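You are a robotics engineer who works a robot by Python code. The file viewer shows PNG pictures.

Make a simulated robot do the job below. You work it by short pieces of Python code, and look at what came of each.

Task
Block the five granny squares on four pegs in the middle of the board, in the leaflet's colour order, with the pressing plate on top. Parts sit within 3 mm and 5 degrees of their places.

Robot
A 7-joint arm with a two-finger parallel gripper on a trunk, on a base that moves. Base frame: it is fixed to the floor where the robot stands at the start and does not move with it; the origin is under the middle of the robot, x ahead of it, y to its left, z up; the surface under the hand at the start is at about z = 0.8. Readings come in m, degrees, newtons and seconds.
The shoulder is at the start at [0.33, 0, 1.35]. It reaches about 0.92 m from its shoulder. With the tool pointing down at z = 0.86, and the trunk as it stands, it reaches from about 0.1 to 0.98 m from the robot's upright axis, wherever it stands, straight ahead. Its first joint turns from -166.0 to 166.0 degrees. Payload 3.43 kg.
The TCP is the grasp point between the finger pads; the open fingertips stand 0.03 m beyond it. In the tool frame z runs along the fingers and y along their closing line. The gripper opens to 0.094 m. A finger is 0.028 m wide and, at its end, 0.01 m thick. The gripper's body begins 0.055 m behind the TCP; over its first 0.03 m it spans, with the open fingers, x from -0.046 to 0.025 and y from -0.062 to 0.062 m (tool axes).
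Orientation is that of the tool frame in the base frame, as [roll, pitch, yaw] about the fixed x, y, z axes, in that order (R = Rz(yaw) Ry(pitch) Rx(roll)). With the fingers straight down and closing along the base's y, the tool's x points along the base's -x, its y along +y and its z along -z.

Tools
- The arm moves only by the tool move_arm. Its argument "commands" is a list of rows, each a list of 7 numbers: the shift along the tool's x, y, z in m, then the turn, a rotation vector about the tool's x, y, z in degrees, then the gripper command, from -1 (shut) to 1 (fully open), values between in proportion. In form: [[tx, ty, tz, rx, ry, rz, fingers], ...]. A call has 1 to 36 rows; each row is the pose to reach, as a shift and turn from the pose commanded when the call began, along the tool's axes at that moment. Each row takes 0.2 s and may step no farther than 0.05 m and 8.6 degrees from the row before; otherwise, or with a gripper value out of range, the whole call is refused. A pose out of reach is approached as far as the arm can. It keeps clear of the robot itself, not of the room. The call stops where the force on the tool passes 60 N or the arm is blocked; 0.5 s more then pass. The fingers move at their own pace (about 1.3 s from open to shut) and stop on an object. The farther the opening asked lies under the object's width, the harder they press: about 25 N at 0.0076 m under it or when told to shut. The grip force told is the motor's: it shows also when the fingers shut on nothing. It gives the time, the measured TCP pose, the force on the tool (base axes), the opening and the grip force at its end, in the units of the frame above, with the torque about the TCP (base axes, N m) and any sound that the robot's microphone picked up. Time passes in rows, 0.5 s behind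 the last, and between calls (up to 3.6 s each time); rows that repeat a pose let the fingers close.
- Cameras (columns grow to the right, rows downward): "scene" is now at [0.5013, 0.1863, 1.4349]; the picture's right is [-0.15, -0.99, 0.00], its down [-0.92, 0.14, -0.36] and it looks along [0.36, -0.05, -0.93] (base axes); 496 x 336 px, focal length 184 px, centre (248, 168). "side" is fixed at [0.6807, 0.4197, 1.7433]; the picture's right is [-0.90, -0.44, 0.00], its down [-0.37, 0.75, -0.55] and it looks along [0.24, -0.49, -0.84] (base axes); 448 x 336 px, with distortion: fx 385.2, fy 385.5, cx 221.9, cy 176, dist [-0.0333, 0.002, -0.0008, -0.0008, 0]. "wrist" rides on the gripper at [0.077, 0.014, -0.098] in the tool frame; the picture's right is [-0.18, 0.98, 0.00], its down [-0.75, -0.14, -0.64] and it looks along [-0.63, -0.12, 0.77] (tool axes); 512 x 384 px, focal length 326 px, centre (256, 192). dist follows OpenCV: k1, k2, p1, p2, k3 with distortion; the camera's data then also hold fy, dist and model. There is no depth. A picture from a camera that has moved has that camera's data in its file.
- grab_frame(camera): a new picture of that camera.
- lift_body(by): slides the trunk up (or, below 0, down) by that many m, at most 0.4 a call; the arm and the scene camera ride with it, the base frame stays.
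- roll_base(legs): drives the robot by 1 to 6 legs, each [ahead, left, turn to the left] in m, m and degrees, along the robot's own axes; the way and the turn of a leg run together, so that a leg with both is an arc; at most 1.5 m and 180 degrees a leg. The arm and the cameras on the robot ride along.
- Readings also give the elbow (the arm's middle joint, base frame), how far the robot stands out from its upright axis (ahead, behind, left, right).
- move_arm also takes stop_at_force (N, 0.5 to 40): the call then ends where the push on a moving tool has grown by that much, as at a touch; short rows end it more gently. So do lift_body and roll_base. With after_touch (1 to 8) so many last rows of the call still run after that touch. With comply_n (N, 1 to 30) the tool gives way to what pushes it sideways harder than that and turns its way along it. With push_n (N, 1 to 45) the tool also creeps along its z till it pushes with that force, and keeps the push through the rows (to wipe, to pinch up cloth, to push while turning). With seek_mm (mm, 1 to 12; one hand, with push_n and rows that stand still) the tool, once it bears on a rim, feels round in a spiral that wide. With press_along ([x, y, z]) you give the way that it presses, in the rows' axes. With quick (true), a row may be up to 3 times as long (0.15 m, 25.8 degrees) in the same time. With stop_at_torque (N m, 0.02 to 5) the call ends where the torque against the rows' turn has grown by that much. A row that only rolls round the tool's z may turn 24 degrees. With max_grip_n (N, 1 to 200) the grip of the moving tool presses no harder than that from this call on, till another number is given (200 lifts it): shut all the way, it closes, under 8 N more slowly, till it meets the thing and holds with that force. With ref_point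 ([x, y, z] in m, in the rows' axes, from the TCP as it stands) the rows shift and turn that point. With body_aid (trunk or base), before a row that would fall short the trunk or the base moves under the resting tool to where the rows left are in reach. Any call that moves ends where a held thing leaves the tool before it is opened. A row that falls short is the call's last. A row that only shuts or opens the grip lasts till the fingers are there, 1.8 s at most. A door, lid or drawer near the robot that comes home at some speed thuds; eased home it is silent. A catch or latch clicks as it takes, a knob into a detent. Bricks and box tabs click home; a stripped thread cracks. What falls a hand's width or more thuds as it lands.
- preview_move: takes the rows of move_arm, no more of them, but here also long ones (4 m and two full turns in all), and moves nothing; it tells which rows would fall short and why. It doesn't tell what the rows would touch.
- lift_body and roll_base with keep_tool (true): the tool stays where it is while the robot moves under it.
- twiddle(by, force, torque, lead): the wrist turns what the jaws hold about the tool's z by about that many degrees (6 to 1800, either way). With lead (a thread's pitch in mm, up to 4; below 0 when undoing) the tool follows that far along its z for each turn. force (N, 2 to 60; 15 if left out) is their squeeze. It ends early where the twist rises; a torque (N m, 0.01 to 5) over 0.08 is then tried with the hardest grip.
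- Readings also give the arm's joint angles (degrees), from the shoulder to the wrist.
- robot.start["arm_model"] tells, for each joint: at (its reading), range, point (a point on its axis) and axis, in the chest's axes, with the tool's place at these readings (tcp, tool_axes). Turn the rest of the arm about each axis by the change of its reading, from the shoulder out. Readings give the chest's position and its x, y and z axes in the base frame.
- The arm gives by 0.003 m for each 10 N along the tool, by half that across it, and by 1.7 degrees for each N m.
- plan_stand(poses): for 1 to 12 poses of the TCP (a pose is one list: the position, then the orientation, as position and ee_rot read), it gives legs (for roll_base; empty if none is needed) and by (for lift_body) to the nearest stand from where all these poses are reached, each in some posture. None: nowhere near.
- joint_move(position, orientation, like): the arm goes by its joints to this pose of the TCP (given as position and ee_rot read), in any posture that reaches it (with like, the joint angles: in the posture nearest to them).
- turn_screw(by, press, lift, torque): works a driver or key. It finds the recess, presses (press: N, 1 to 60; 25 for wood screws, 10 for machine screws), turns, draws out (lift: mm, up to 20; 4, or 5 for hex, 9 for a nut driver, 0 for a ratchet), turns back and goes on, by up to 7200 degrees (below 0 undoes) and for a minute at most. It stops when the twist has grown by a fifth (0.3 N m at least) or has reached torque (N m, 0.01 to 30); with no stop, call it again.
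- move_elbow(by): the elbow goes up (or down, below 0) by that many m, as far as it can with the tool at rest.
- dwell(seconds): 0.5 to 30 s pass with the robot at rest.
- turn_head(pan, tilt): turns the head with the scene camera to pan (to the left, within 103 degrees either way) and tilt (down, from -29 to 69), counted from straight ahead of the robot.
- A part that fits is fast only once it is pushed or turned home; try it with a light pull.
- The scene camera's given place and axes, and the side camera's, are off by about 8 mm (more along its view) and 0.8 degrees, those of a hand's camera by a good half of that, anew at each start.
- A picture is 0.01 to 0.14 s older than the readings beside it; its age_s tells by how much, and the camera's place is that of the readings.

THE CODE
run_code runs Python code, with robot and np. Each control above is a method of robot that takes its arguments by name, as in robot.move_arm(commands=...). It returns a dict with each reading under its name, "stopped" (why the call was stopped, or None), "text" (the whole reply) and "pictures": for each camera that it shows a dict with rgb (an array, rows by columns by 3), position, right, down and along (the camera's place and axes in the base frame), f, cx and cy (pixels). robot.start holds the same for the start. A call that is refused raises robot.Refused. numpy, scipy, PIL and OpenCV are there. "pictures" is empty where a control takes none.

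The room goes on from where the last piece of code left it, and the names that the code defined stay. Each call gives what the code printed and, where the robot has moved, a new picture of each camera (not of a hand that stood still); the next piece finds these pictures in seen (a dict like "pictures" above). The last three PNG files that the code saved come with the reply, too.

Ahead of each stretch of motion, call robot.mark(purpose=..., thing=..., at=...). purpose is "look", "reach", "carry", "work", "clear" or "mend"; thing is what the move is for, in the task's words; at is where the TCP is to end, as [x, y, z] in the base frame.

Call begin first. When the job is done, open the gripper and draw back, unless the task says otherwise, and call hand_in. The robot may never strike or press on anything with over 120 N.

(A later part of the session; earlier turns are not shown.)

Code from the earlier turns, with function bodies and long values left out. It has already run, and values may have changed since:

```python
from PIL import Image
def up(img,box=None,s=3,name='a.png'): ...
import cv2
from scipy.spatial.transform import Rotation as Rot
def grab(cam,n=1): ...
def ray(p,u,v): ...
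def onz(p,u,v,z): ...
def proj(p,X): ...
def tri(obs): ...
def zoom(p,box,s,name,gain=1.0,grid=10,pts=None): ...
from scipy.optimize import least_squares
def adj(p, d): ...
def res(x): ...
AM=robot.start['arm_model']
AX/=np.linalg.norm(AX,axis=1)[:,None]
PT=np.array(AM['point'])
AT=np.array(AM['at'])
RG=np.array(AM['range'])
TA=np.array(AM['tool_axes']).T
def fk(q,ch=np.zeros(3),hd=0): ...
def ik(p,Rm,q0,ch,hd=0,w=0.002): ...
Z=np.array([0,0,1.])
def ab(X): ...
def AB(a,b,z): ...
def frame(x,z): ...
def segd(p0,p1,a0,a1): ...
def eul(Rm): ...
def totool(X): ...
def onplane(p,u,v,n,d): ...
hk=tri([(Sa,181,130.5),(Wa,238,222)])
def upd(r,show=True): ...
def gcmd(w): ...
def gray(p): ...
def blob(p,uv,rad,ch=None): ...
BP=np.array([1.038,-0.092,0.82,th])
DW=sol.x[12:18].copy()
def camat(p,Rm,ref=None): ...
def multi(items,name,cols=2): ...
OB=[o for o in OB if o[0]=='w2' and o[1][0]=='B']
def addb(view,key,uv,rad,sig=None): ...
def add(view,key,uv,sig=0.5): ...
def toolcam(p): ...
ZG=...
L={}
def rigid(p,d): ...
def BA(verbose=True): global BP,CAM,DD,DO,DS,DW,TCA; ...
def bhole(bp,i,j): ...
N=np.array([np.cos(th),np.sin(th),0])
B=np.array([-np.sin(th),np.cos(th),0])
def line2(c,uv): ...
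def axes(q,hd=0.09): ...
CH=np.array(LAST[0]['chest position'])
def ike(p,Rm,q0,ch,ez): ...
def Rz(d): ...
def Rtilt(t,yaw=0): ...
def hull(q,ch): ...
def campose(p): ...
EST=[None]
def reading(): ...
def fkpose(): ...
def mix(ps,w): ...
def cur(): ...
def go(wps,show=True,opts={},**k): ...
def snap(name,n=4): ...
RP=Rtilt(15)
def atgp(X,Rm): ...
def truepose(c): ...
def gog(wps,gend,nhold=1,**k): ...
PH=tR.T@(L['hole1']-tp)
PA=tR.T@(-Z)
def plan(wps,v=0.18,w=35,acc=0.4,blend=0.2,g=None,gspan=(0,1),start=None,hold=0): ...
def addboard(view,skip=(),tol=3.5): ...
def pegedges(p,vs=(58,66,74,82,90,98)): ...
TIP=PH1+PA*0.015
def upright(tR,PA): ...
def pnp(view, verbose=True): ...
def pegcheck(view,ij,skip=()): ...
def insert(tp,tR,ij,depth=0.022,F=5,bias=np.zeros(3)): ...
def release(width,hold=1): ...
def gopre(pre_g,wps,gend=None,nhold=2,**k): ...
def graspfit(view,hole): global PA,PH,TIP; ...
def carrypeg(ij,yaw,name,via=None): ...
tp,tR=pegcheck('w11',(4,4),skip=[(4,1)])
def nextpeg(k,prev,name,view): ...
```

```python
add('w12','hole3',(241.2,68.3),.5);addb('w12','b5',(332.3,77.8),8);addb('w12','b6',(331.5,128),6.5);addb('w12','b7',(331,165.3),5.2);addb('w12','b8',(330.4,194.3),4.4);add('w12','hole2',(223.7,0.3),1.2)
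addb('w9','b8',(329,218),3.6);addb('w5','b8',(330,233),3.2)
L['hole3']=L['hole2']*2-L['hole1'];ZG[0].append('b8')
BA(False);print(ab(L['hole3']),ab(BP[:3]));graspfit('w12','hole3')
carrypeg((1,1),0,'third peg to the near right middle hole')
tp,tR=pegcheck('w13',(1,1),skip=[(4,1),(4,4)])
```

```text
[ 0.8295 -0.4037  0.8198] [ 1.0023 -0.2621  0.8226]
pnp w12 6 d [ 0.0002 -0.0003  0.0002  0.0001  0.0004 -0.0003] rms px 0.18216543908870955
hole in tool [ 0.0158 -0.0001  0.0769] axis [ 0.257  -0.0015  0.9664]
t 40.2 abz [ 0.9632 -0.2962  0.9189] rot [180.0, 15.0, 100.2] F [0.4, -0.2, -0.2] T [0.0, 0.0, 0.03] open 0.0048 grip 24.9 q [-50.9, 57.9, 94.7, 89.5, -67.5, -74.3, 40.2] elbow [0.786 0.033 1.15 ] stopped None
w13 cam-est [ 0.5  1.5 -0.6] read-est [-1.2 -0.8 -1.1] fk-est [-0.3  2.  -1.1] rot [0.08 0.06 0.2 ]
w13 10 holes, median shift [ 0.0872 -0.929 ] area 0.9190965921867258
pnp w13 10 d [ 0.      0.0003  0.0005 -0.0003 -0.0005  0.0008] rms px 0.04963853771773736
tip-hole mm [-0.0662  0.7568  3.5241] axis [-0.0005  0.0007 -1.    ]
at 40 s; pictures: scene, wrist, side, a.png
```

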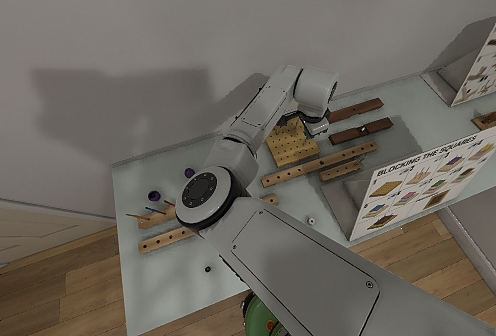

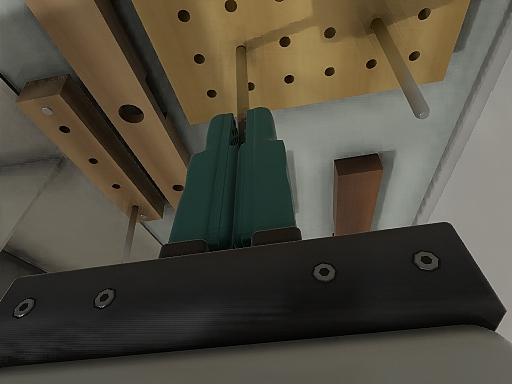

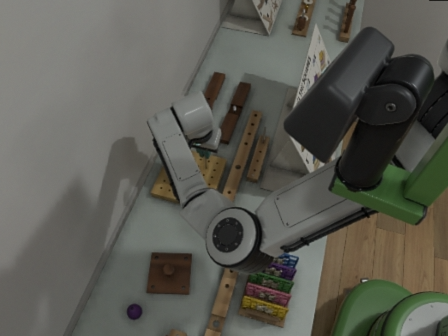

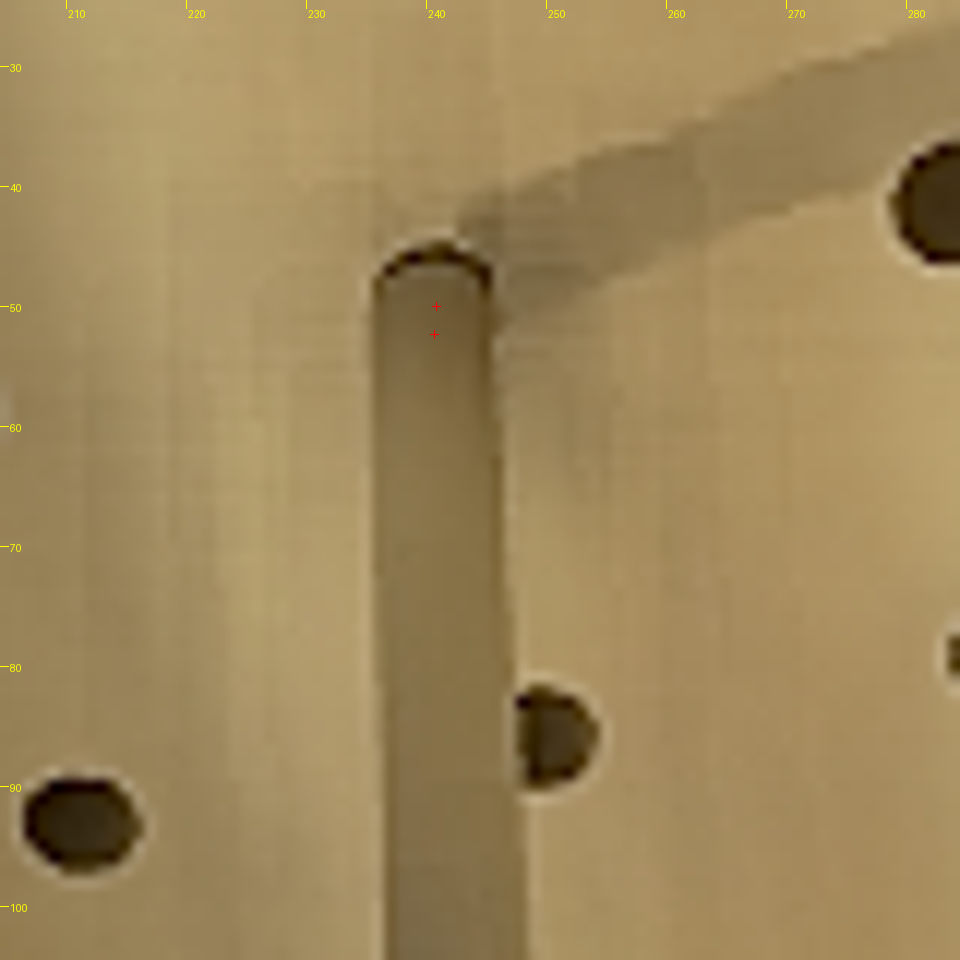

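```python
r=insert(tp,tR,(1,1),depth=0.019,F=5)
tp,tR=pegcheck('w14',(1,1),skip=[(4,1),(4,4)])
```

```text
t 42.7 abz [ 0.9637 -0.2971  0.9028] rot [179.9, 15.0, 100.2] F [-0.1, -0.5, 0.7] T [-0.04, 0.0, 0.01] open 0.0048 grip 25.2 q [-50.7, 56.5, 95.3, 87.7, -66.4, -72.9, 41.4] elbow [0.781 0.029 1.145] stopped stopped in row 9: the force on the tool changed by as much as was asked; the commanded pose now lies on the row's line, as far along as the tool got
tip-hole (readings) mm [ -0.6788  -0.8524 -13.312 ]
w14 cam-est [ 1.6 -0.  -0.7] read-est [-0.4 -1.2  0.2] fk-est [ 0.4  1.2 -0.2] rot [ 0.06  0.03 -0.1 ]
w14 12 holes, median shift [1.9826 0.0923] area 0.9180515674016433
pnp w14 12 d [-0.0009 -0.0001  0.0001 -0.0002 -0.0006 -0.0008] rms px 0.04955758955951699
tip-hole mm [ -0.1729  -0.6595 -14.1481] axis [-0.0001  0.     -1.    ]
at 43 s; pictures: scene, wrist, side, a.png
```

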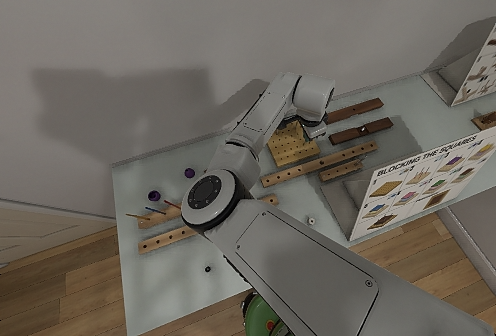

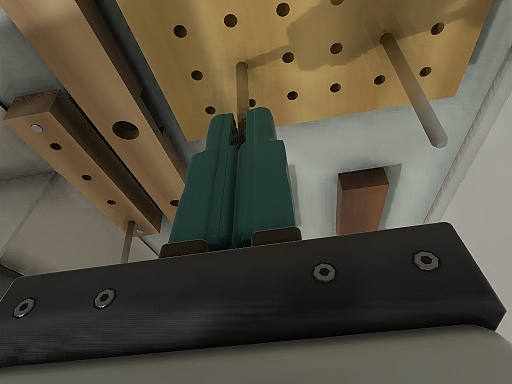

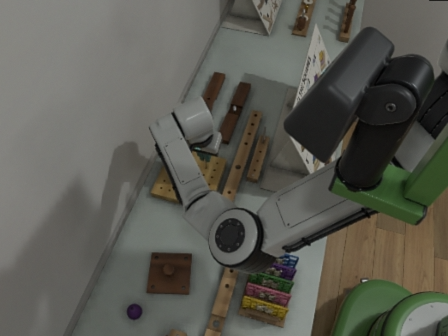

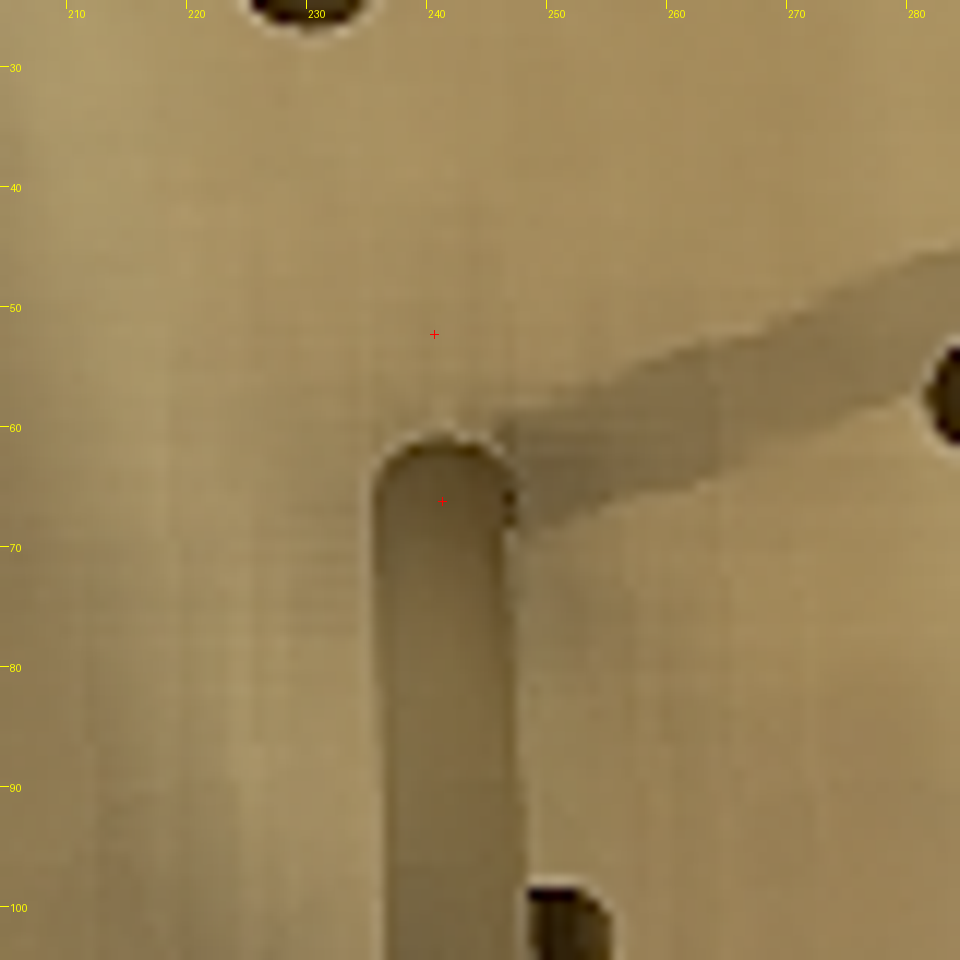

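```python
nextpeg(3,'third peg','fourth peg','w15')
```

```text
t 44.6 abz [ 0.9653 -0.2962  0.9437] rot [179.9, 15.1, 100.2] F [0.2, -0.3, 0.1] T [0.02, 0.03, -0.01] open 0.0195 grip 0.2 q [-50.9, 59.2, 92.6, 91.8, -68.4, -76.9, 38.9] elbow [0.786 0.034 1.159] stopped None
t 48.6 abz [ 0.8291 -0.4343  0.8972] rot [-179.9, 15.0, 100.2] F [-1.7, -0.7, -0.1] T [0.01, 0.09, -0.02] open 0.0046 grip 24.8 q [-36.3, 50.4, 97.9, 101.1, -53.1, -76.6, 12.9] elbow [ 0.792 -0.05   1.109] stopped None
w15 cam-est [-0.2  1.6  0.5] read-est [-0.4  0.1  0.7] fk-est [1.1 2.2 1. ] rot [0.07 0.18 0.13]
at 49 s; pictures: scene, wrist, side, a.png
```

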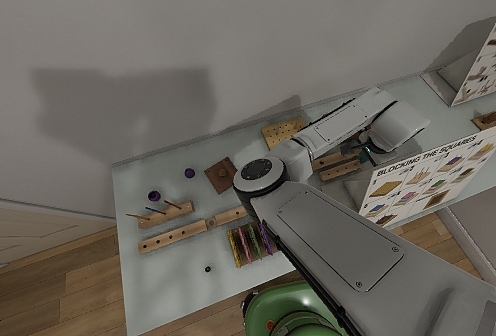

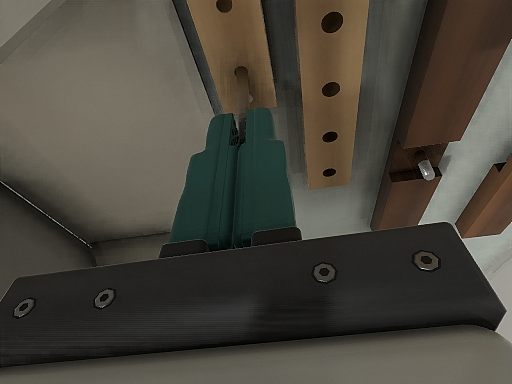

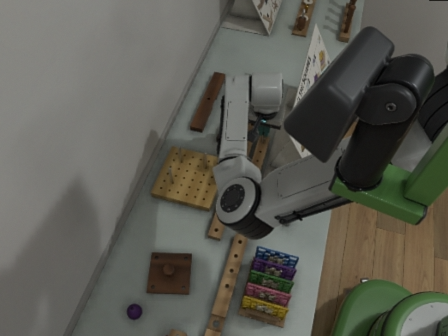

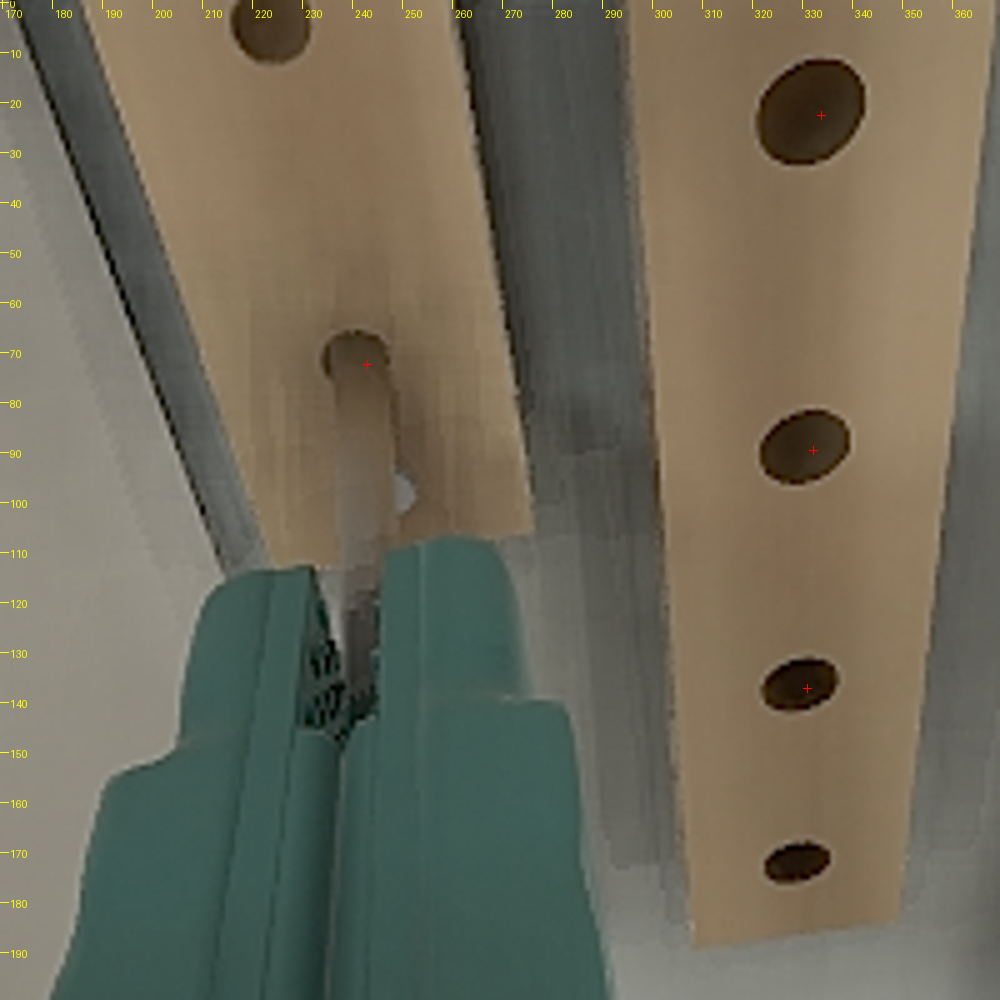

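```python
add('w15','hole4',(240.7,71.5),.5);addb('w15','b5',(331.8,21.7),10);addb('w15','b6',(330.5,89),7.8);addb('w15','b7',(329.4,136.3),6.2);addb('w15','b8',(329,172),5);add('w15','hole3',(223.6,4.2),.8)
for k,uv in {'hole1':(64.5,129.3),'hole2':(93.5,160.7),'hole3':(116,186.5)}.items(): addb('w13',k,uv,4)
addb('w13','bc',(131,114),10)
add('w13','hole4',(135.5,207.5),1)
L['hole4']=L['hole3']*2-L['hole2']
BA(False);print(ab(L['hole4']),ab(BP[:3]));graspfit('w15','hole4')
carrypeg((1,4),0,'fourth peg to the near left middle hole',via=AB(0.905,-0.29,0))
tp,tR=pegcheck('w16',(1,4),skip=[(4,1),(4,4),(1,1)])
```

```text
no blob w15 b5
[ 0.8293 -0.4388  0.8198] [ 1.0023 -0.2621  0.8224]
pnp w15 5 d [ 0.0009  0.0002 -0.0001 -0.0003  0.0002  0.0003] rms px 0.06602228476675912
hole in tool [ 0.0143 -0.0007  0.0764] axis [0.2575 0.003  0.9663]
t 52.5 abz [ 0.9632 -0.2202  0.918 ] rot [179.9, 15.1, 100.2] F [0.6, -0.4, 0.3] T [-0.01, -0.02, 0.01] open 0.0046 grip 24.9 q [-61.2, 59.7, 97.9, 91.4, -70.5, -73.7, 48.0] elbow [0.749 0.082 1.16 ] stopped None
w16 cam-est [ 0.5 -0.9 -1.3] read-est [-1.2 -1.1 -1.1] fk-est [-0.4 -0.7 -0.5] rot [-0.07  0.07  0.19]
w16 20 holes, median shift [-0.5683 -0.7146] area 0.9202112857873797
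pnp w16 20 d [ 0.0003  0.0006 -0.0002  0.0002  0.0001  0.0005] rms px 0.0674295294213833
tip-hole mm [ 0.3389 -1.561   3.4665] axis [-0.0004 -0.0017 -1.    ]
at 53 s; pictures: scene, wrist, side, a.png
```

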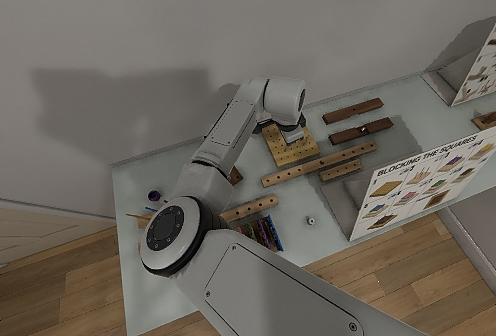

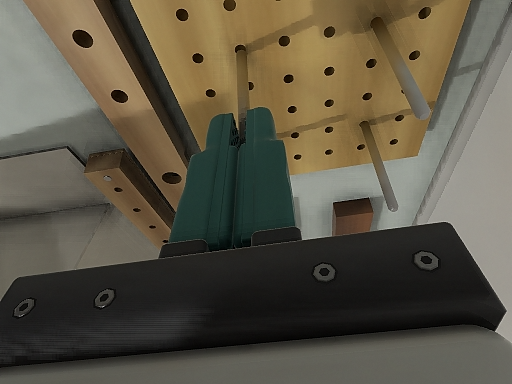

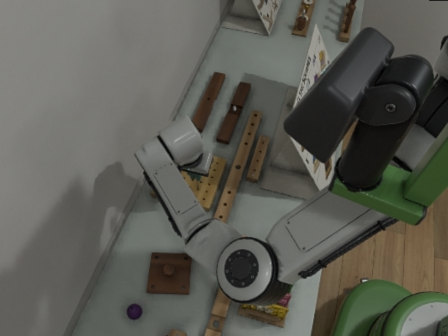

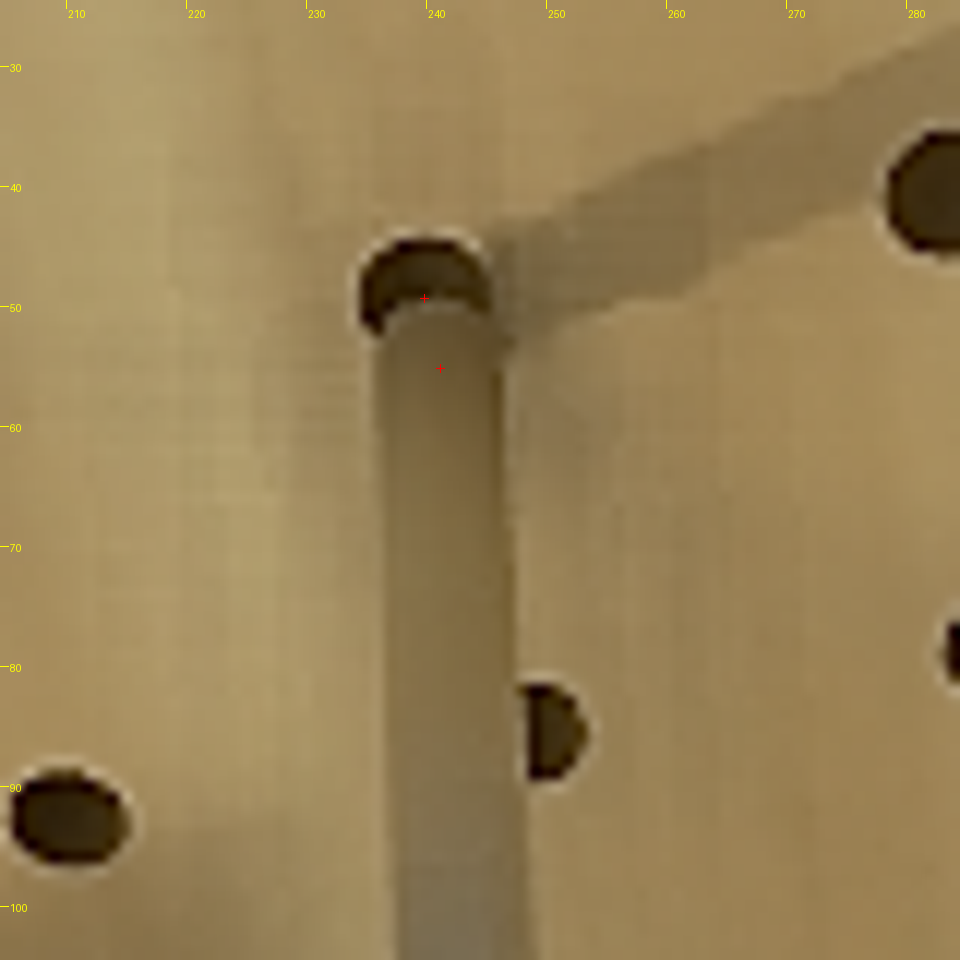

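```python
r=insert(tp,tR,(1,4),depth=0.019,F=5,bias=-0.0003*B)
tp,tR=pegcheck('w17',(1,4),skip=[(4,1),(4,4),(1,1)])
```

```text
t 55.0 abz [ 0.9627 -0.2191  0.9022] rot [179.8, 15.4, 99.7] F [0.2, -0.9, 2.0] T [-0.01, -0.01, -0.03] open 0.0046 grip 24.4 q [-61.8, 58.1, 98.7, 89.8, -69.5, -72.1, 50.1] elbow [0.747 0.078 1.15 ] stopped stopped in row 9: the force on the tool changed by as much as was asked; the commanded pose now lies on the row's line, as far along as the tool got
tip-hole (readings) mm [ -1.267   -0.4963 -12.967 ]
w17 cam-est [ 0.8 -1.4  1.1] read-est [-0.5 -0.6  0.3] fk-est [ 0.5  0.6 -0.3] rot [-0.06 -0.06 -0.09]
w17 2 holes, median shift [0.1024 3.3726] area 0.951044689071576
pnp w17 2 d [-0.     -0.0024  0.0001  0.0007 -0.     -0.0003] rms px 0.06568043599401234
tip-hole mm [ -0.0733  -0.5736 -13.9873] axis [ 0.0051 -0.0088 -0.9999]
at 55 s; pictures: scene, wrist, side, a.png
```

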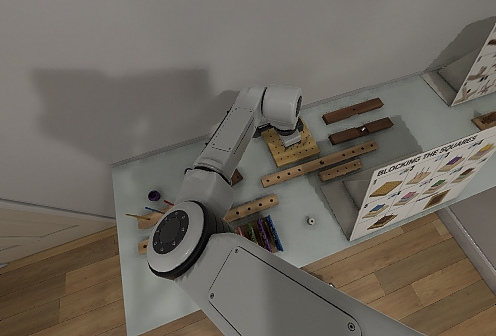

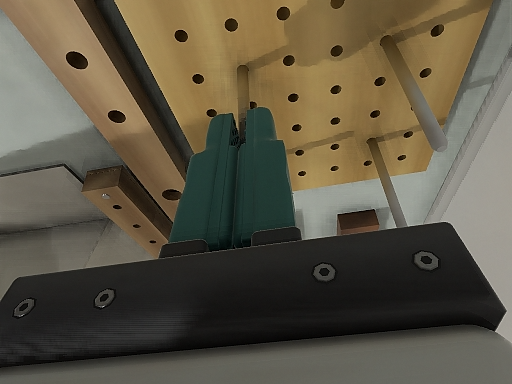

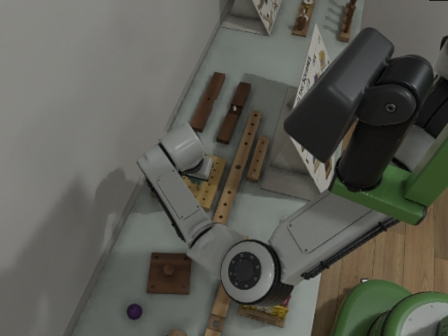

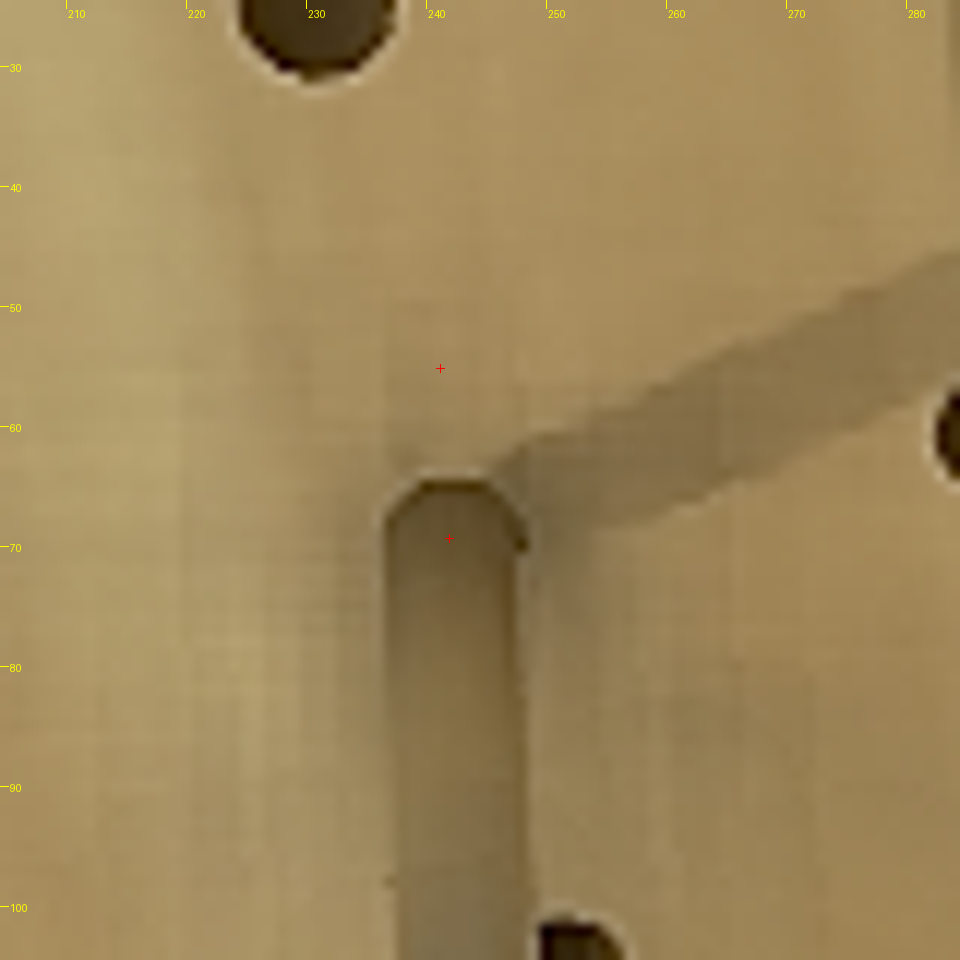

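```python
OB=[o for o in OB if o[0]!='w17'];addboard('w17',skip=[(4,1),(4,4),(1,1),(1,4)],tol=6)
addb('w17','b3',(77,60),9);addb('w17','b4',(117,116),7.5);addb('w16','b3',(82.5,38.5),8.5);addb('w16','b4',(120,96.3),7);addb('w16','bc',(172,178),7)
BA()
def rectify(c,O,ex,ey,w,h,res=0.0001,gain=1.3):
    xs=np.arange(0,w,res);ys=np.arange(0,h,res);X=O+xs[None,:,None]*ex+ys[:,None,None]*ey
    uv=proj(c,X.reshape(-1,3)).reshape(len(ys),len(xs),2).astype(np.float32)
    img=c['rgbf'] if 'rgbf' in c else c['rgb']
    o=cv2.remap(img.astype(np.float32),uv[...,0],uv[...,1],cv2.INTER_CUBIC)
    return np.clip(255*(np.clip(o,0,255)/255)**(1/gain),0,255).astype(np.uint8)
def gridded(o,res,x0,y0,step=0.01,sx=1,sy=1):
    from PIL import ImageDraw
    im=Image.fromarray(o);d=ImageDraw.Draw(im)
    for k in range(int(o.shape[1]*res/step)+1):
        x=k*step/res;d.line([(x,0),(x,12)],fill=(255,0,0));d.text((x+2,12),'%.0f'%(1000*(x0+sx*k*step)),fill=(255,0,0))
    for k in range(int(o.shape[0]*res/step)+1):
        y=k*step/res;d.line([(0,y),(12,y)],fill=(255,0,0));d.text((14,y-4),'%.0f'%(1000*(y0+sy*k*step)),fill=(255,0,0))
    return im
print(ab(L['yTF']),ab(L['pTF']),ab(L['rackFL']),ab(L['rackNL']))
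gridded(rectify(CAM['w0'],AB(0.65,0.0485,0.92),N,-Z,0.13,0.13),0.0001,0.65,0.92,sy=-1).save('a.png')
gridded(rectify(CAM['s1'],AB(0.79,0.08,0.905),-B,-N,0.18,0.15,0.00015),0.00015,0.08,0.79,sx=-1,sy=-1).save('b.png')
```

```text
w17 20 holes, median shift [0.2168 4.2585] area 0.9155292881255667
cost 60.852609484647836 869 
DW [ 0.0047  0.0011 -0.0009 -0.0041  0.0012  0.0064] [0.0002 0.0007 0.0008 0.0008 0.0012 0.001 ] 
DS [ 0.0039  0.0011  0.0037 -0.0005  0.0082  0.0173] DD [-0.0005 -0.0002  0.0059  0.0011  0.0004 -0.0042] DO [-0.0003 -0.0001  0.0003] 
board [ 1.0023 -0.2621  0.8225] 10.004355366427804 [0.0003 0.0004 0.001  0.0014] finger [0.0138 0.0009 0.0306]
w0 [ 0.0001 -0.0006 -0.      0.0011  0.0004  0.0004]
w1 [ 0.0002  0.0003  0.0001 -0.0006  0.0004  0.0002]
w10 [-0.0001  0.0005 -0.0011  0.0006  0.0002 -0.0017]
w11 [-0.0004  0.0002  0.0015 -0.0007 -0.0009  0.0008]
w12 [ 0.0001 -0.0003  0.0001  0.0005  0.0005 -0.0004]
w13 [ 0.0001  0.0002  0.0004 -0.0003 -0.0006  0.0008]
w14 [-0.0009 -0.0001  0.     -0.0001 -0.0007 -0.0009]
w15 [ 0.0008  0.0002 -0.     -0.0004  0.0004  0.0004]
w16 [ 0.0002  0.0006 -0.0002  0.0002  0.0001  0.0007]
w17 [-0.0002 -0.0023 -0.0001  0.0007  0.0001 -0.001 ]
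w2 [-0.0007  0.0003 -0.0002 -0.0015  0.0002 -0.0006]
w3 [ 0.0002 -0.0008 -0.0002  0.001   0.0005 -0.0001]
w4 [-0.0005  0.0003 -0.0003 -0.0009  0.0001 -0.0002]
w5 [-0.      0.0004  0.0003 -0.0006 -0.0003  0.0002]
w6 [ 0.0001 -0.0001  0.0001 -0.0001 -0.0001  0.0004]
w7 [ 0.0004  0.0006 -0.0011 -0.0003  0.0003 -0.    ]
w8 [ 0.0003 -0.0005  0.0009 -0.0001  0.      0.0005]
w9 [-0.     -0.0009  0.0004  0.001  -0.0012  0.0003]
  big s0 LFB [-0.8987 -0.1202]
  big s1 p3 [-0.0101  1.1061]
  big w2 holdc [-0.3585  1.0191]
  big w4 bc [-0.0137  0.9071]
  big w4 hole3 [-1.138  -0.4775]
[0.7654 0.0486 0.904 ] [0.7656 0.0184 0.9036] [0.7701 0.0649 0.8019] [0.661  0.0638 0.7992]
at 55 s; pictures: a.png, b.png
```

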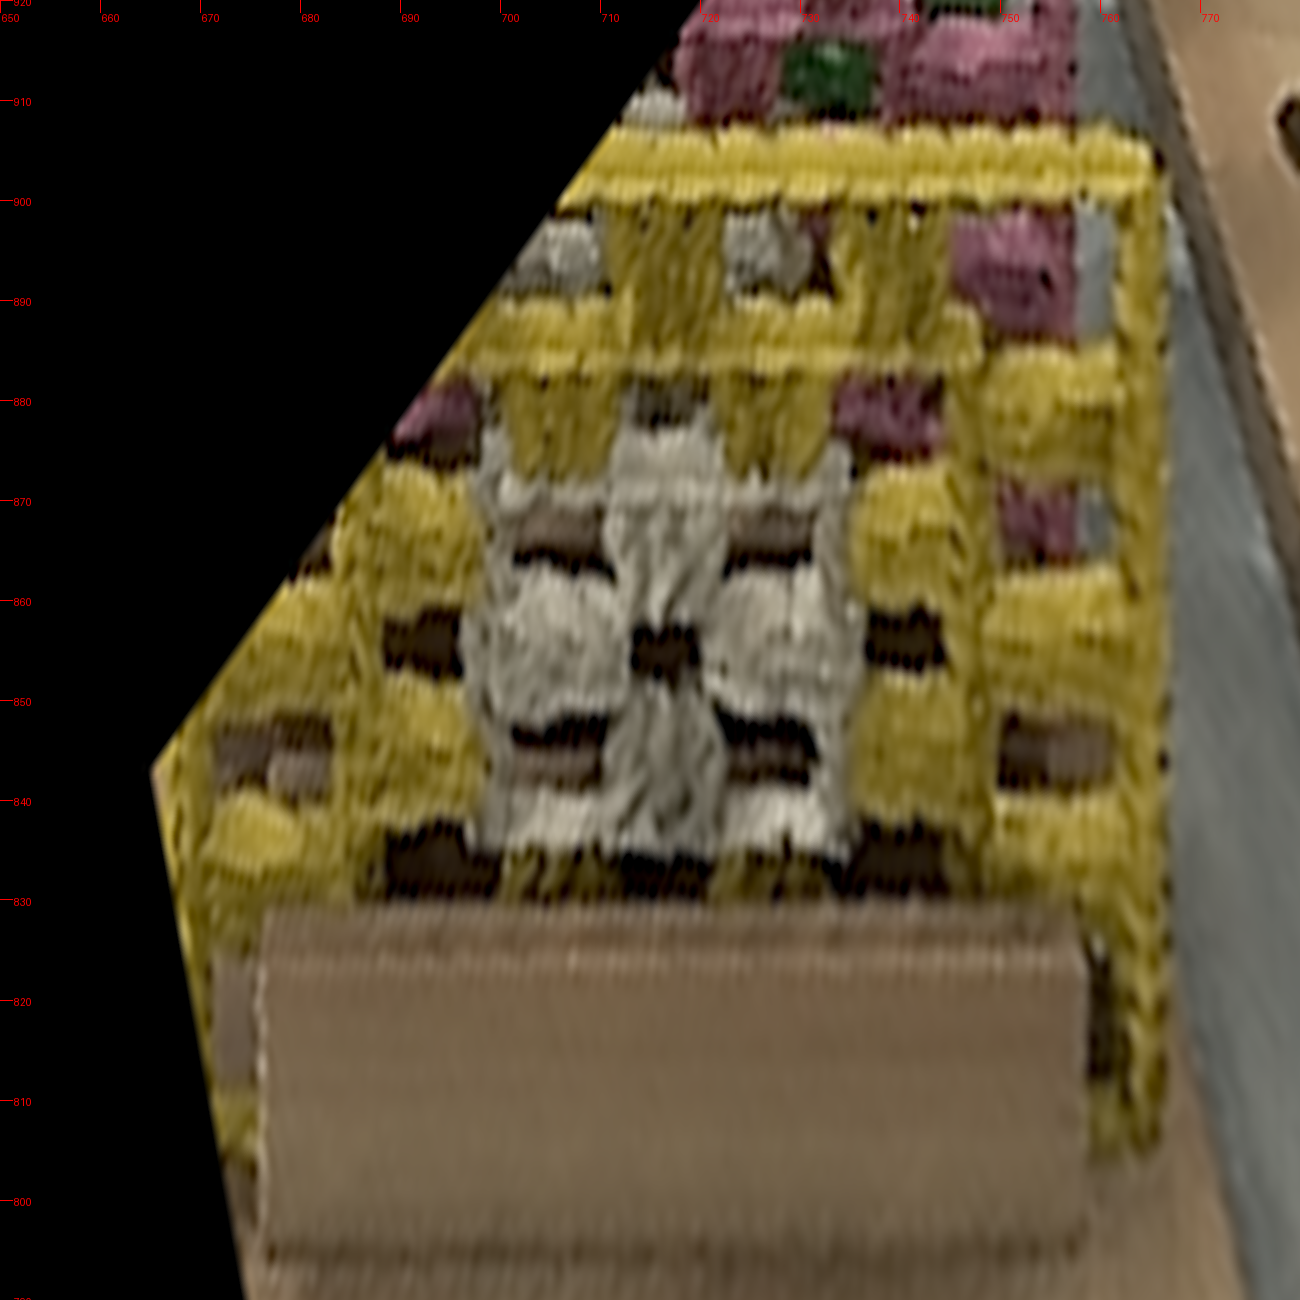

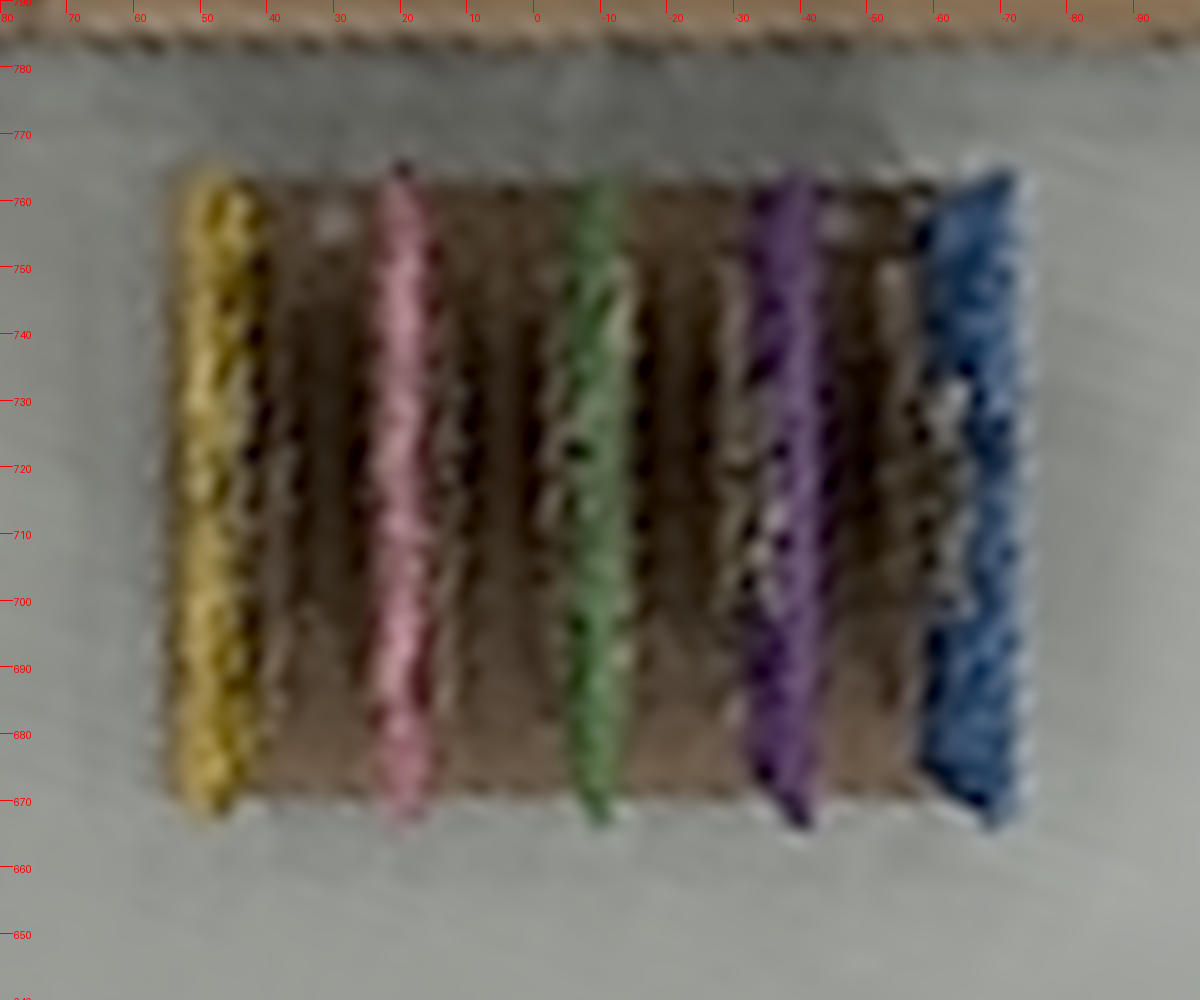

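```python
SQB={'yellow':0.049,'pink':0.0195,'green':-0.010,'purple':-0.0395,'blue':-0.069}
Rv=frame(N,-Z)
def Rlev(al): al=np.radians(al);return frame(N,-B*np.cos(al)-Z*np.sin(al))
BC=BP[:3].copy()
def margin(q): return np.minimum(q-RG[:,0],RG[:,1]-q).min()
def ikm(p,Rm,q0,ch,qref=None,w=0.01):
    qref=q0 if qref is None else qref
    def f(q):
        a,b,_=fk(q,ch,0.09);m=np.minimum(q-RG[:,0],RG[:,1]-q)
        return np.r_[(a-p)*300,Rot.from_matrix(b@Rm.T).as_rotvec()*100,(q-qref)*w,0.05*np.maximum(0,15-m)]
    s=least_squares(f,q0);return s.x,np.linalg.norm(s.fun[:6])
PS=[('blue up',AB(0.716,-0.069,0.96),Rv,[-125,55,130,135,140,95,-35]),('blue',AB(0.716,-0.069,0.922),Rv,[-125,55,130,135,140,95,-35]),('yellow up',AB(0.716,0.049,0.96),Rv,[-120,55,125,130,140,95,-35]),
('lev',AB(1.002,-0.195,0.846),Rlev(10),[-56,34,61,50,67,85,12]),('lev hi',AB(1.002,-0.195,0.92),Rlev(5),[-56,34,61,50,67,85,12]),('plate',AB(0.958,0.018,0.845),Rv,[-84,37,91,98,143,96,-21]),('plate on',AB(1.002,-0.262,0.89),Rv,[-44,39,82,97,141,100,-55])]
for d in ([0,0,0],[0,0,0.06],[-0.06,0,0],[-0.06,0,0.03],[-0.09,0,0],[-0.09,0,-0.04],[-0.06,-0.05,0]):
    print('shift a,b,z',d);ch=CH+AB(*d)
    for nm,p,Rm,qi in PS:
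        q,e=ikm(p,Rm,np.array(qi,float),ch);h=hull(q,ch);print('   ',nm,np.round(q),round(e,2),'margin %.0f'%margin(q),'elbow',np.round(ab(fk(q,ch)[2][3]),2),'max a %.3f min z %.3f'%((h@N).max(),h[:,2].min()))
```

```text
shift a,b,z [0, 0, 0]
    blue up [-118.   57.  138.  154.  145.  102.  -54.] 0.04 margin -7 elbow [0.45 0.15 1.13] max a 0.769 min z 1.095
    blue [-122.   54.  143.  148.  151.   99.  -49.] 0.05 margin -1 elbow [0.44 0.12 1.11] max a 0.770 min z 1.065
    yellow up [-133.   58.  124.  146.  135.  100.  -29.] 0.02 margin 1 elbow [0.38 0.13 1.13] max a 0.768 min z 1.101
    lev [-55.  35.  62.  56.  68.  85.  13.] 0.0 margin 30 elbow [ 0.71 -0.01  1.05] max a 1.063 min z 0.834
    lev hi [-64.  32.  63.  72.  66.  86.   1.] 0.01 margin 29 elbow [0.68 0.01 1.05] max a 1.043 min z 0.896
    plate [-84.  36.  91.  97. 143.  95. -21.] 0.0 margin 20 elbow [0.62 0.06 1.05] max a 1.008 min z 1.000
    plate on [-44.  39.  83.  97. 140. 100. -55.] 0.0 margin 15 elbow [ 0.74 -0.04  1.07] max a 1.055 min z 1.031
shift a,b,z [0, 0, 0.06]
    blue up [-121.   55.  145.  145.  152.   95.  -50.] 0.05 margin 2 elbow [0.44 0.13 1.17] max a 0.770 min z 1.117
    blue [-119.   55.  149.  139.  155.   88.  -51.] 0.06 margin -2 elbow [0.45 0.13 1.17] max a 0.770 min z 1.088
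    yellow up [-133.   57.  132.  138.  142.   91.  -27.] 0.01 margin 9 elbow [0.38 0.12 1.19] max a 0.768 min z 1.126
    lev [-31.  38.  24.  23.  87.  93.  31.] 2.88 margin 21 elbow [ 0.77 -0.07  1.14] max a 1.080 min z 0.837
    lev hi [-54.  35.  59.  53.  64.  87.  15.] 0.0 margin 28 elbow [ 0.71 -0.01  1.12] max a 1.065 min z 0.891
    plate [-82.  34.  93.  88. 146.  86. -19.] 0.0 margin 18 elbow [0.62 0.04 1.1 ] max a 1.007 min z 1.011
    plate on [-43.  37.  85.  89. 143.  92. -52.] 0.0 margin 21 elbow [ 0.73 -0.05  1.11] max a 1.056 min z 1.054
shift a,b,z [-0.06, 0, 0]
    blue up [-107.   56.  126.  147.  136.  102.  -56.] 0.03 margin 0 elbow [0.46 0.15 1.12] max a 0.769 min z 1.096
    blue [-112.   50.  130.  142.  144.  101.  -49.] 0.02 margin 5 elbow [0.44 0.12 1.09] max a 0.770 min z 1.059
    yellow up [-120.   56.  116.  139.  131.  100.  -33.] 0.01 margin 8 elbow [0.39 0.15 1.13] max a 0.769 min z 1.100
    lev [-29.  45.  21.  23.  88.  94.  25.] 3.11 margin 21 elbow [ 0.74 -0.07  1.11] max a 1.070 min z 0.838
    lev hi [-47.  43.  55.  49.  60.  87.  10.] 0.0 margin 28 elbow [ 0.7  -0.01  1.09] max a 1.058 min z 0.893
    plate [-71.  42.  85.  85. 138.  90. -22.] 0.0 margin 25 elbow [0.62 0.06 1.08] max a 1.008 min z 1.011
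    plate on [-35.  46.  77.  83. 135.  94. -51.] 0.0 margin 21 elbow [ 0.72 -0.06  1.1 ] max a 1.056 min z 1.047
shift a,b,z [-0.06, 0, 0.03]
    blue up [-110.   51.  129.  143.  142.  101.  -51.] 0.02 margin 4 elbow [0.44 0.13 1.13] max a 0.770 min z 1.097
    blue [-116.   45.  134.  137.  149.  100.  -44.] 0.01 margin 10 elbow [0.42 0.1  1.1 ] max a 0.770 min z 1.062
    yellow up [-121.   55.  120.  136.  135.   97.  -31.] 0.01 margin 11 elbow [0.39 0.14 1.15] max a 0.769 min z 1.109
    lev [-28.  43.  20.  23.  89.  92.  27.] 8.12 margin 21 elbow [ 0.73 -0.07  1.13] max a 1.059 min z 0.851
    lev hi [-38.  46.  48.  31.  61.  92.  20.] 0.03 margin 23 elbow [ 0.73 -0.04  1.14] max a 1.073 min z 0.889
    plate [-69.  42.  86.  80. 138.  85. -21.] 0.0 margin 26 elbow [0.62 0.05 1.1 ] max a 1.008 min z 1.011
    plate on [-34.  45.  79.  79. 136.  90. -50.] 0.0 margin 25 elbow [ 0.72 -0.07  1.12] max a 1.056 min z 1.056
shift a,b,z [-0.09, 0, 0]
    blue up [-101.   56.  120.  143.  133.  102.  -56.] 0.02 margin 4 elbow [0.46 0.15 1.12] max a 0.769 min z 1.097
    blue [-106.   49.  125.  138.  140.  101.  -50.] 0.01 margin 9 elbow [0.44 0.13 1.09] max a 0.770 min z 1.060
    yellow up [-114.   56.  112.  135.  129.  100.  -34.] 0.01 margin 12 elbow [0.39 0.15 1.13] max a 0.769 min z 1.101
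    lev [-27.  46.  19.  23.  89.  92.  23.] 8.84 margin 21 elbow [ 0.72 -0.07  1.12] max a 1.051 min z 0.852
    lev hi [-29.  50.  25.  24.  77.  97.  19.] 0.45 margin 18 elbow [ 0.73 -0.06  1.14] max a 1.070 min z 0.890
    plate [-64.  46.  82.  78. 135.  87. -22.] 0.01 margin 28 elbow [0.62 0.05 1.09] max a 1.008 min z 1.011
    plate on [-31.  49.  76.  75. 133.  91. -49.] 0.01 margin 24 elbow [ 0.72 -0.08  1.12] max a 1.056 min z 1.056
shift a,b,z [-0.09, 0, -0.04]
    blue up [-98.  62. 115. 147. 125. 101. -62.] 0.03 margin -0 elbow [0.48 0.17 1.12] max a 0.768 min z 1.097
    blue [-101.   56.  120.  143.  133.  102.  -57.] 0.02 margin 4 elbow [0.46 0.15 1.09] max a 0.769 min z 1.059
    yellow up [-112.   62.  108.  139.  121.  100.  -39.] 0.01 margin 8 elbow [0.4  0.18 1.12] max a 0.770 min z 1.100
    lev [-28.  49.  20.  23.  87.  95.  21.] 2.66 margin 20 elbow [ 0.72 -0.07  1.09] max a 1.066 min z 0.838
    lev hi [-44.  47.  53.  48.  58.  87.   7.] 0.0 margin 28 elbow [ 0.69 -0.01  1.07] max a 1.053 min z 0.894
    plate [-66.  47.  81.  84. 134.  92. -23.] 0.0 margin 23 elbow [0.62 0.06 1.06] max a 1.009 min z 1.008
    plate on [-32.  51.  74.  80. 131.  96. -50.] 0.0 margin 19 elbow [ 0.72 -0.07  1.08] max a 1.056 min z 1.042
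shift a,b,z [-0.06, -0.05, 0]
    blue up [-114.   56.  122.  144.  134.  101.  -46.] 0.02 margin 3 elbow [0.42 0.1  1.13] max a 0.770 min z 1.098
    blue [-118.   50.  127.  139.  141.  101.  -40.] 0.01 margin 8 elbow [0.41 0.07 1.1 ] max a 0.770 min z 1.062
    yellow up [-122.   60.  112.  134.  127.   97.  -26.] 0.0 margin 13 elbow [0.38 0.11 1.15] max a 0.767 min z 1.111
    lev [-33.  46.  22.  23.  89.  97.  25.] 6.18 margin 18 elbow [ 0.73 -0.09  1.11] max a 1.062 min z 0.846
    lev hi [-46.  47.  52.  38.  60.  94.  15.] 0.01 margin 21 elbow [ 0.71 -0.05  1.11] max a 1.066 min z 0.891
    plate [-72.  45.  84.  81. 135.  88. -16.] 0.0 margin 27 elbow [0.62 0.02 1.09] max a 1.006 min z 1.011
    plate on [-42.  45.  78.  86. 136.  95. -47.] 0.0 margin 20 elbow [ 0.71 -0.08  1.09] max a 1.056 min z 1.045
at 55 s; pictures: none, as the robot has not moved
```

```python
import time
HOOK=hk[0].copy();print(ab(HOOK))
def body(q,ch):
    p,Rm,pts=fk(q,ch,0.09);ax=axes(q);w5=pts[5]-ax[5]*0.0645
    s=np.linspace(0,1,12)[:,None];return pts[4]+(w5-pts[4])*s,pts[3]
def evalstand(sh,PS,verbose=False):
    ch=AB(*sh);ms=[];out=[]
    for nm,p,Rm,qi in PS:
        qi=np.array(qi,float);qi[0]+=np.degrees(np.arctan2(*(p-CH)[1::-1])-np.arctan2(*(p-ch)[1::-1]))
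        q,e=ikm(p,Rm,qi,ch,w=0.006);h=hull(q,ch);fa,el=body(q,ch)
        m=min(margin(q),q[3]-30)-50*max(0,e-0.05);ms.append(m)
        if verbose: print('   ',nm,np.round(q),round(e,2),'margin %.0f'%m,'elbow',np.round(ab(el),2),'max a %.3f min z %.3f'%((h@N).max(),h[:,2].min()),'hook %.3f'%(np.linalg.norm(fa-HOOK,axis=1).min()-0.045))
    return np.round(ms)
t0=time.time()
for a in (0.46,0.52,0.58):
    for b in (-0.3,0.0,0.15,0.28):
        for z in (1.35,):
            print(a,b,z,evalstand((a,b,z),[PS[i] for i in(0,2,3,6)]))
print(time.time()-t0)
```

```text
[0.8878 0.1761 0.9465]
0.46 -0.3 1.35 [  12.   24. -807.   21.]
0.46 0.0 1.35 [ 0. -0. -6. 26.]
0.46 0.15 1.35 [  11.    2. -178. -131.]
0.46 0.28 1.35 [   15.    12.  -658. -1184.]
0.52 -0.3 1.35 [   6.   21. -286.   16.]
0.52 0.0 1.35 [-7. -7. 33. 19.]
0.52 0.15 1.35 [ 4. -5. 25. 25.]
0.52 0.28 1.35 [  14.    6. -114. -675.]
0.58 -0.3 1.35 [ 1. 17. 15. 15.]
0.58 0.0 1.35 [-14. -16.  38.  15.]
0.58 0.15 1.35 [ -1. -12.  44.  23.]
0.58 0.28 1.35 [  14.    1.   25. -205.]
8.216705322265625
at 55 s; pictures: none, as the robot has not moved
```

```python
def rotm(ax,a):
    K=np.array([[0,-ax[2],ax[1]],[ax[2],0,-ax[0]],[-ax[1],ax[0],0]]);return np.eye(3)+np.sin(a)*K+(1-np.cos(a))*K@K
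TCPm=np.array(AM['tcp']);RH=Rz(0.09)
def fkj(q,ch):
    Rm=RH.copy();t=np.array(ch,float);pts=[];axs=[]
    for i in range(7):
        pts.append(Rm@PT[i]+t);axs.append(Rm@AX[i]);Ri=rotm(AX[i],np.radians(q[i]-AT[i]))
        t=t+Rm@(PT[i]-Ri@PT[i]);Rm=Rm@Ri
    p=Rm@TCPm+t;pts=np.array(pts);axs=np.array(axs)
    return p,Rm@TA,np.r_[np.cross(axs,p-pts).T,axs.T*0.3]
def err6(p,Rm,a,b):
    E=Rm@b.T;return np.r_[p-a,0.3*Rot.from_matrix(E).as_rotvec()]
def dls(p,Rm,q,ch,it=40):
    q=np.array(q,float)
    for _ in range(it):
        a,b,J=fkj(q,ch);e=err6(p,Rm,a,b)
        if np.linalg.norm(e)<2e-5: break
        dq=np.degrees(J.T@np.linalg.solve(J@J.T+1e-4*np.eye(6),e));q+=dq*min(1,15/np.abs(dq).max())
    return q,np.linalg.norm(e)
def marg(q): return min(margin(q),q[3]-28)
def bestq(p,Rm,qi,ch):
    q,e=dls(p,Rm,qi,ch)
    if e>1e-3: return q,-1000*e-10
    best=(q,marg(q))
    for sg in(1,-1):
        qq=q.copy();prev=None
        for k in range(14):
            n=np.linalg.svd(fkj(qq,ch)[2])[2][-1]
            n=n*sg*np.sign(n[2]) if prev is None else n*np.sign(n@prev)
            prev=n;qq,e=dls(p,Rm,qq+4*n,ch,6)
            if e>1e-3: break
            if marg(qq)>best[1]: best=(qq.copy(),marg(qq))
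            elif marg(qq)<best[1]-3: break
    return best
PS2=[('blue',AB(0.716,-0.069,0.923),Rv,[-118,50,130,140,144,101,-45]),('yellow',AB(0.716,0.049,0.923),Rv,[-120,55,120,135,135,97,-33]),('lev',AB(1.002,-0.195,0.846),Rlev(10),[-56,34,61,55,67,85,12]),('plate on',AB(1.002,-0.262,0.90),Rv,[-44,39,82,97,141,100,-55])]
res_=[]
for a in (0.44,0.47,0.50,0.53,0.56):
    for b in (-0.3,-0.25,-0.2,-0.144,0.15,0.22):
        for z in (1.25,1.30,1.35,1.39):
            ch=AB(a,b,z);ms=[]
            for nm,p,Rm,qi in PS2:
                qi=np.array(qi,float);qi[0]+=np.degrees(np.arctan2(*(p-CH)[1::-1])-np.arctan2(*(p-ch)[1::-1]));ms.append(bestq(p,Rm,qi,ch)[1])
            res_.append((min(ms),a,b,z,np.round(ms)))
for r_ in sorted(res_,key=lambda x:-x[0])[:16]: print(r_)
```

```text
(np.float64(6.45417068168468), 0.56, -0.3, 1.35, array([ 8., 22.,  6., 34.]))
(np.float64(5.578207306516845), 0.53, -0.25, 1.35, array([ 6., 18.,  7., 36.]))
(np.float64(5.106928173278362), 0.56, 0.22, 1.39, array([19.,  5., 15.,  7.]))
(np.float64(3.8190110539572686), 0.53, -0.3, 1.3, array([ 4., 19., 16., 35.]))
(np.float64(3.5103308419065513), 0.56, -0.25, 1.35, array([ 4., 16., 22., 34.]))
(np.float64(3.436597994258989), 0.5, 0.15, 1.35, array([11.,  3., 19., 24.]))
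(np.float64(2.7257775266483293), 0.56, 0.22, 1.35, array([14.,  3., 33., 21.]))
(np.float64(2.4595599989308994), 0.5, -0.144, 1.35, array([ 2.,  9., 18., 38.]))
(np.float64(2.3919612678099185), 0.53, -0.2, 1.35, array([ 2., 12., 22., 36.]))
(np.float64(1.8431355728712333), 0.5, -0.25, 1.3, array([ 2., 15., 17., 36.]))
(np.float64(1.7947195252768324), 0.5, -0.3, 1.25, array([ 2., 18., 20., 33.]))
(np.float64(1.3823315651108032), 0.56, -0.3, 1.3, array([ 1., 17., 25., 30.]))
(np.float64(1.30707964294038), 0.47, -0.2, 1.3, array([ 1., 12., 14., 38.]))
(np.float64(0.8963675352438543), 0.53, 0.15, 1.39, array([14.,  1., 13., 27.]))
(np.float64(0.7918729777591942), 0.47, -0.3, 1.25, array([ 5., 21.,  1., 35.]))
(np.float64(0.646045315336039), 0.53, 0.15, 1.35, array([ 9.,  1., 32., 35.]))
at 55 s; pictures: none, as the robot has not moved
```

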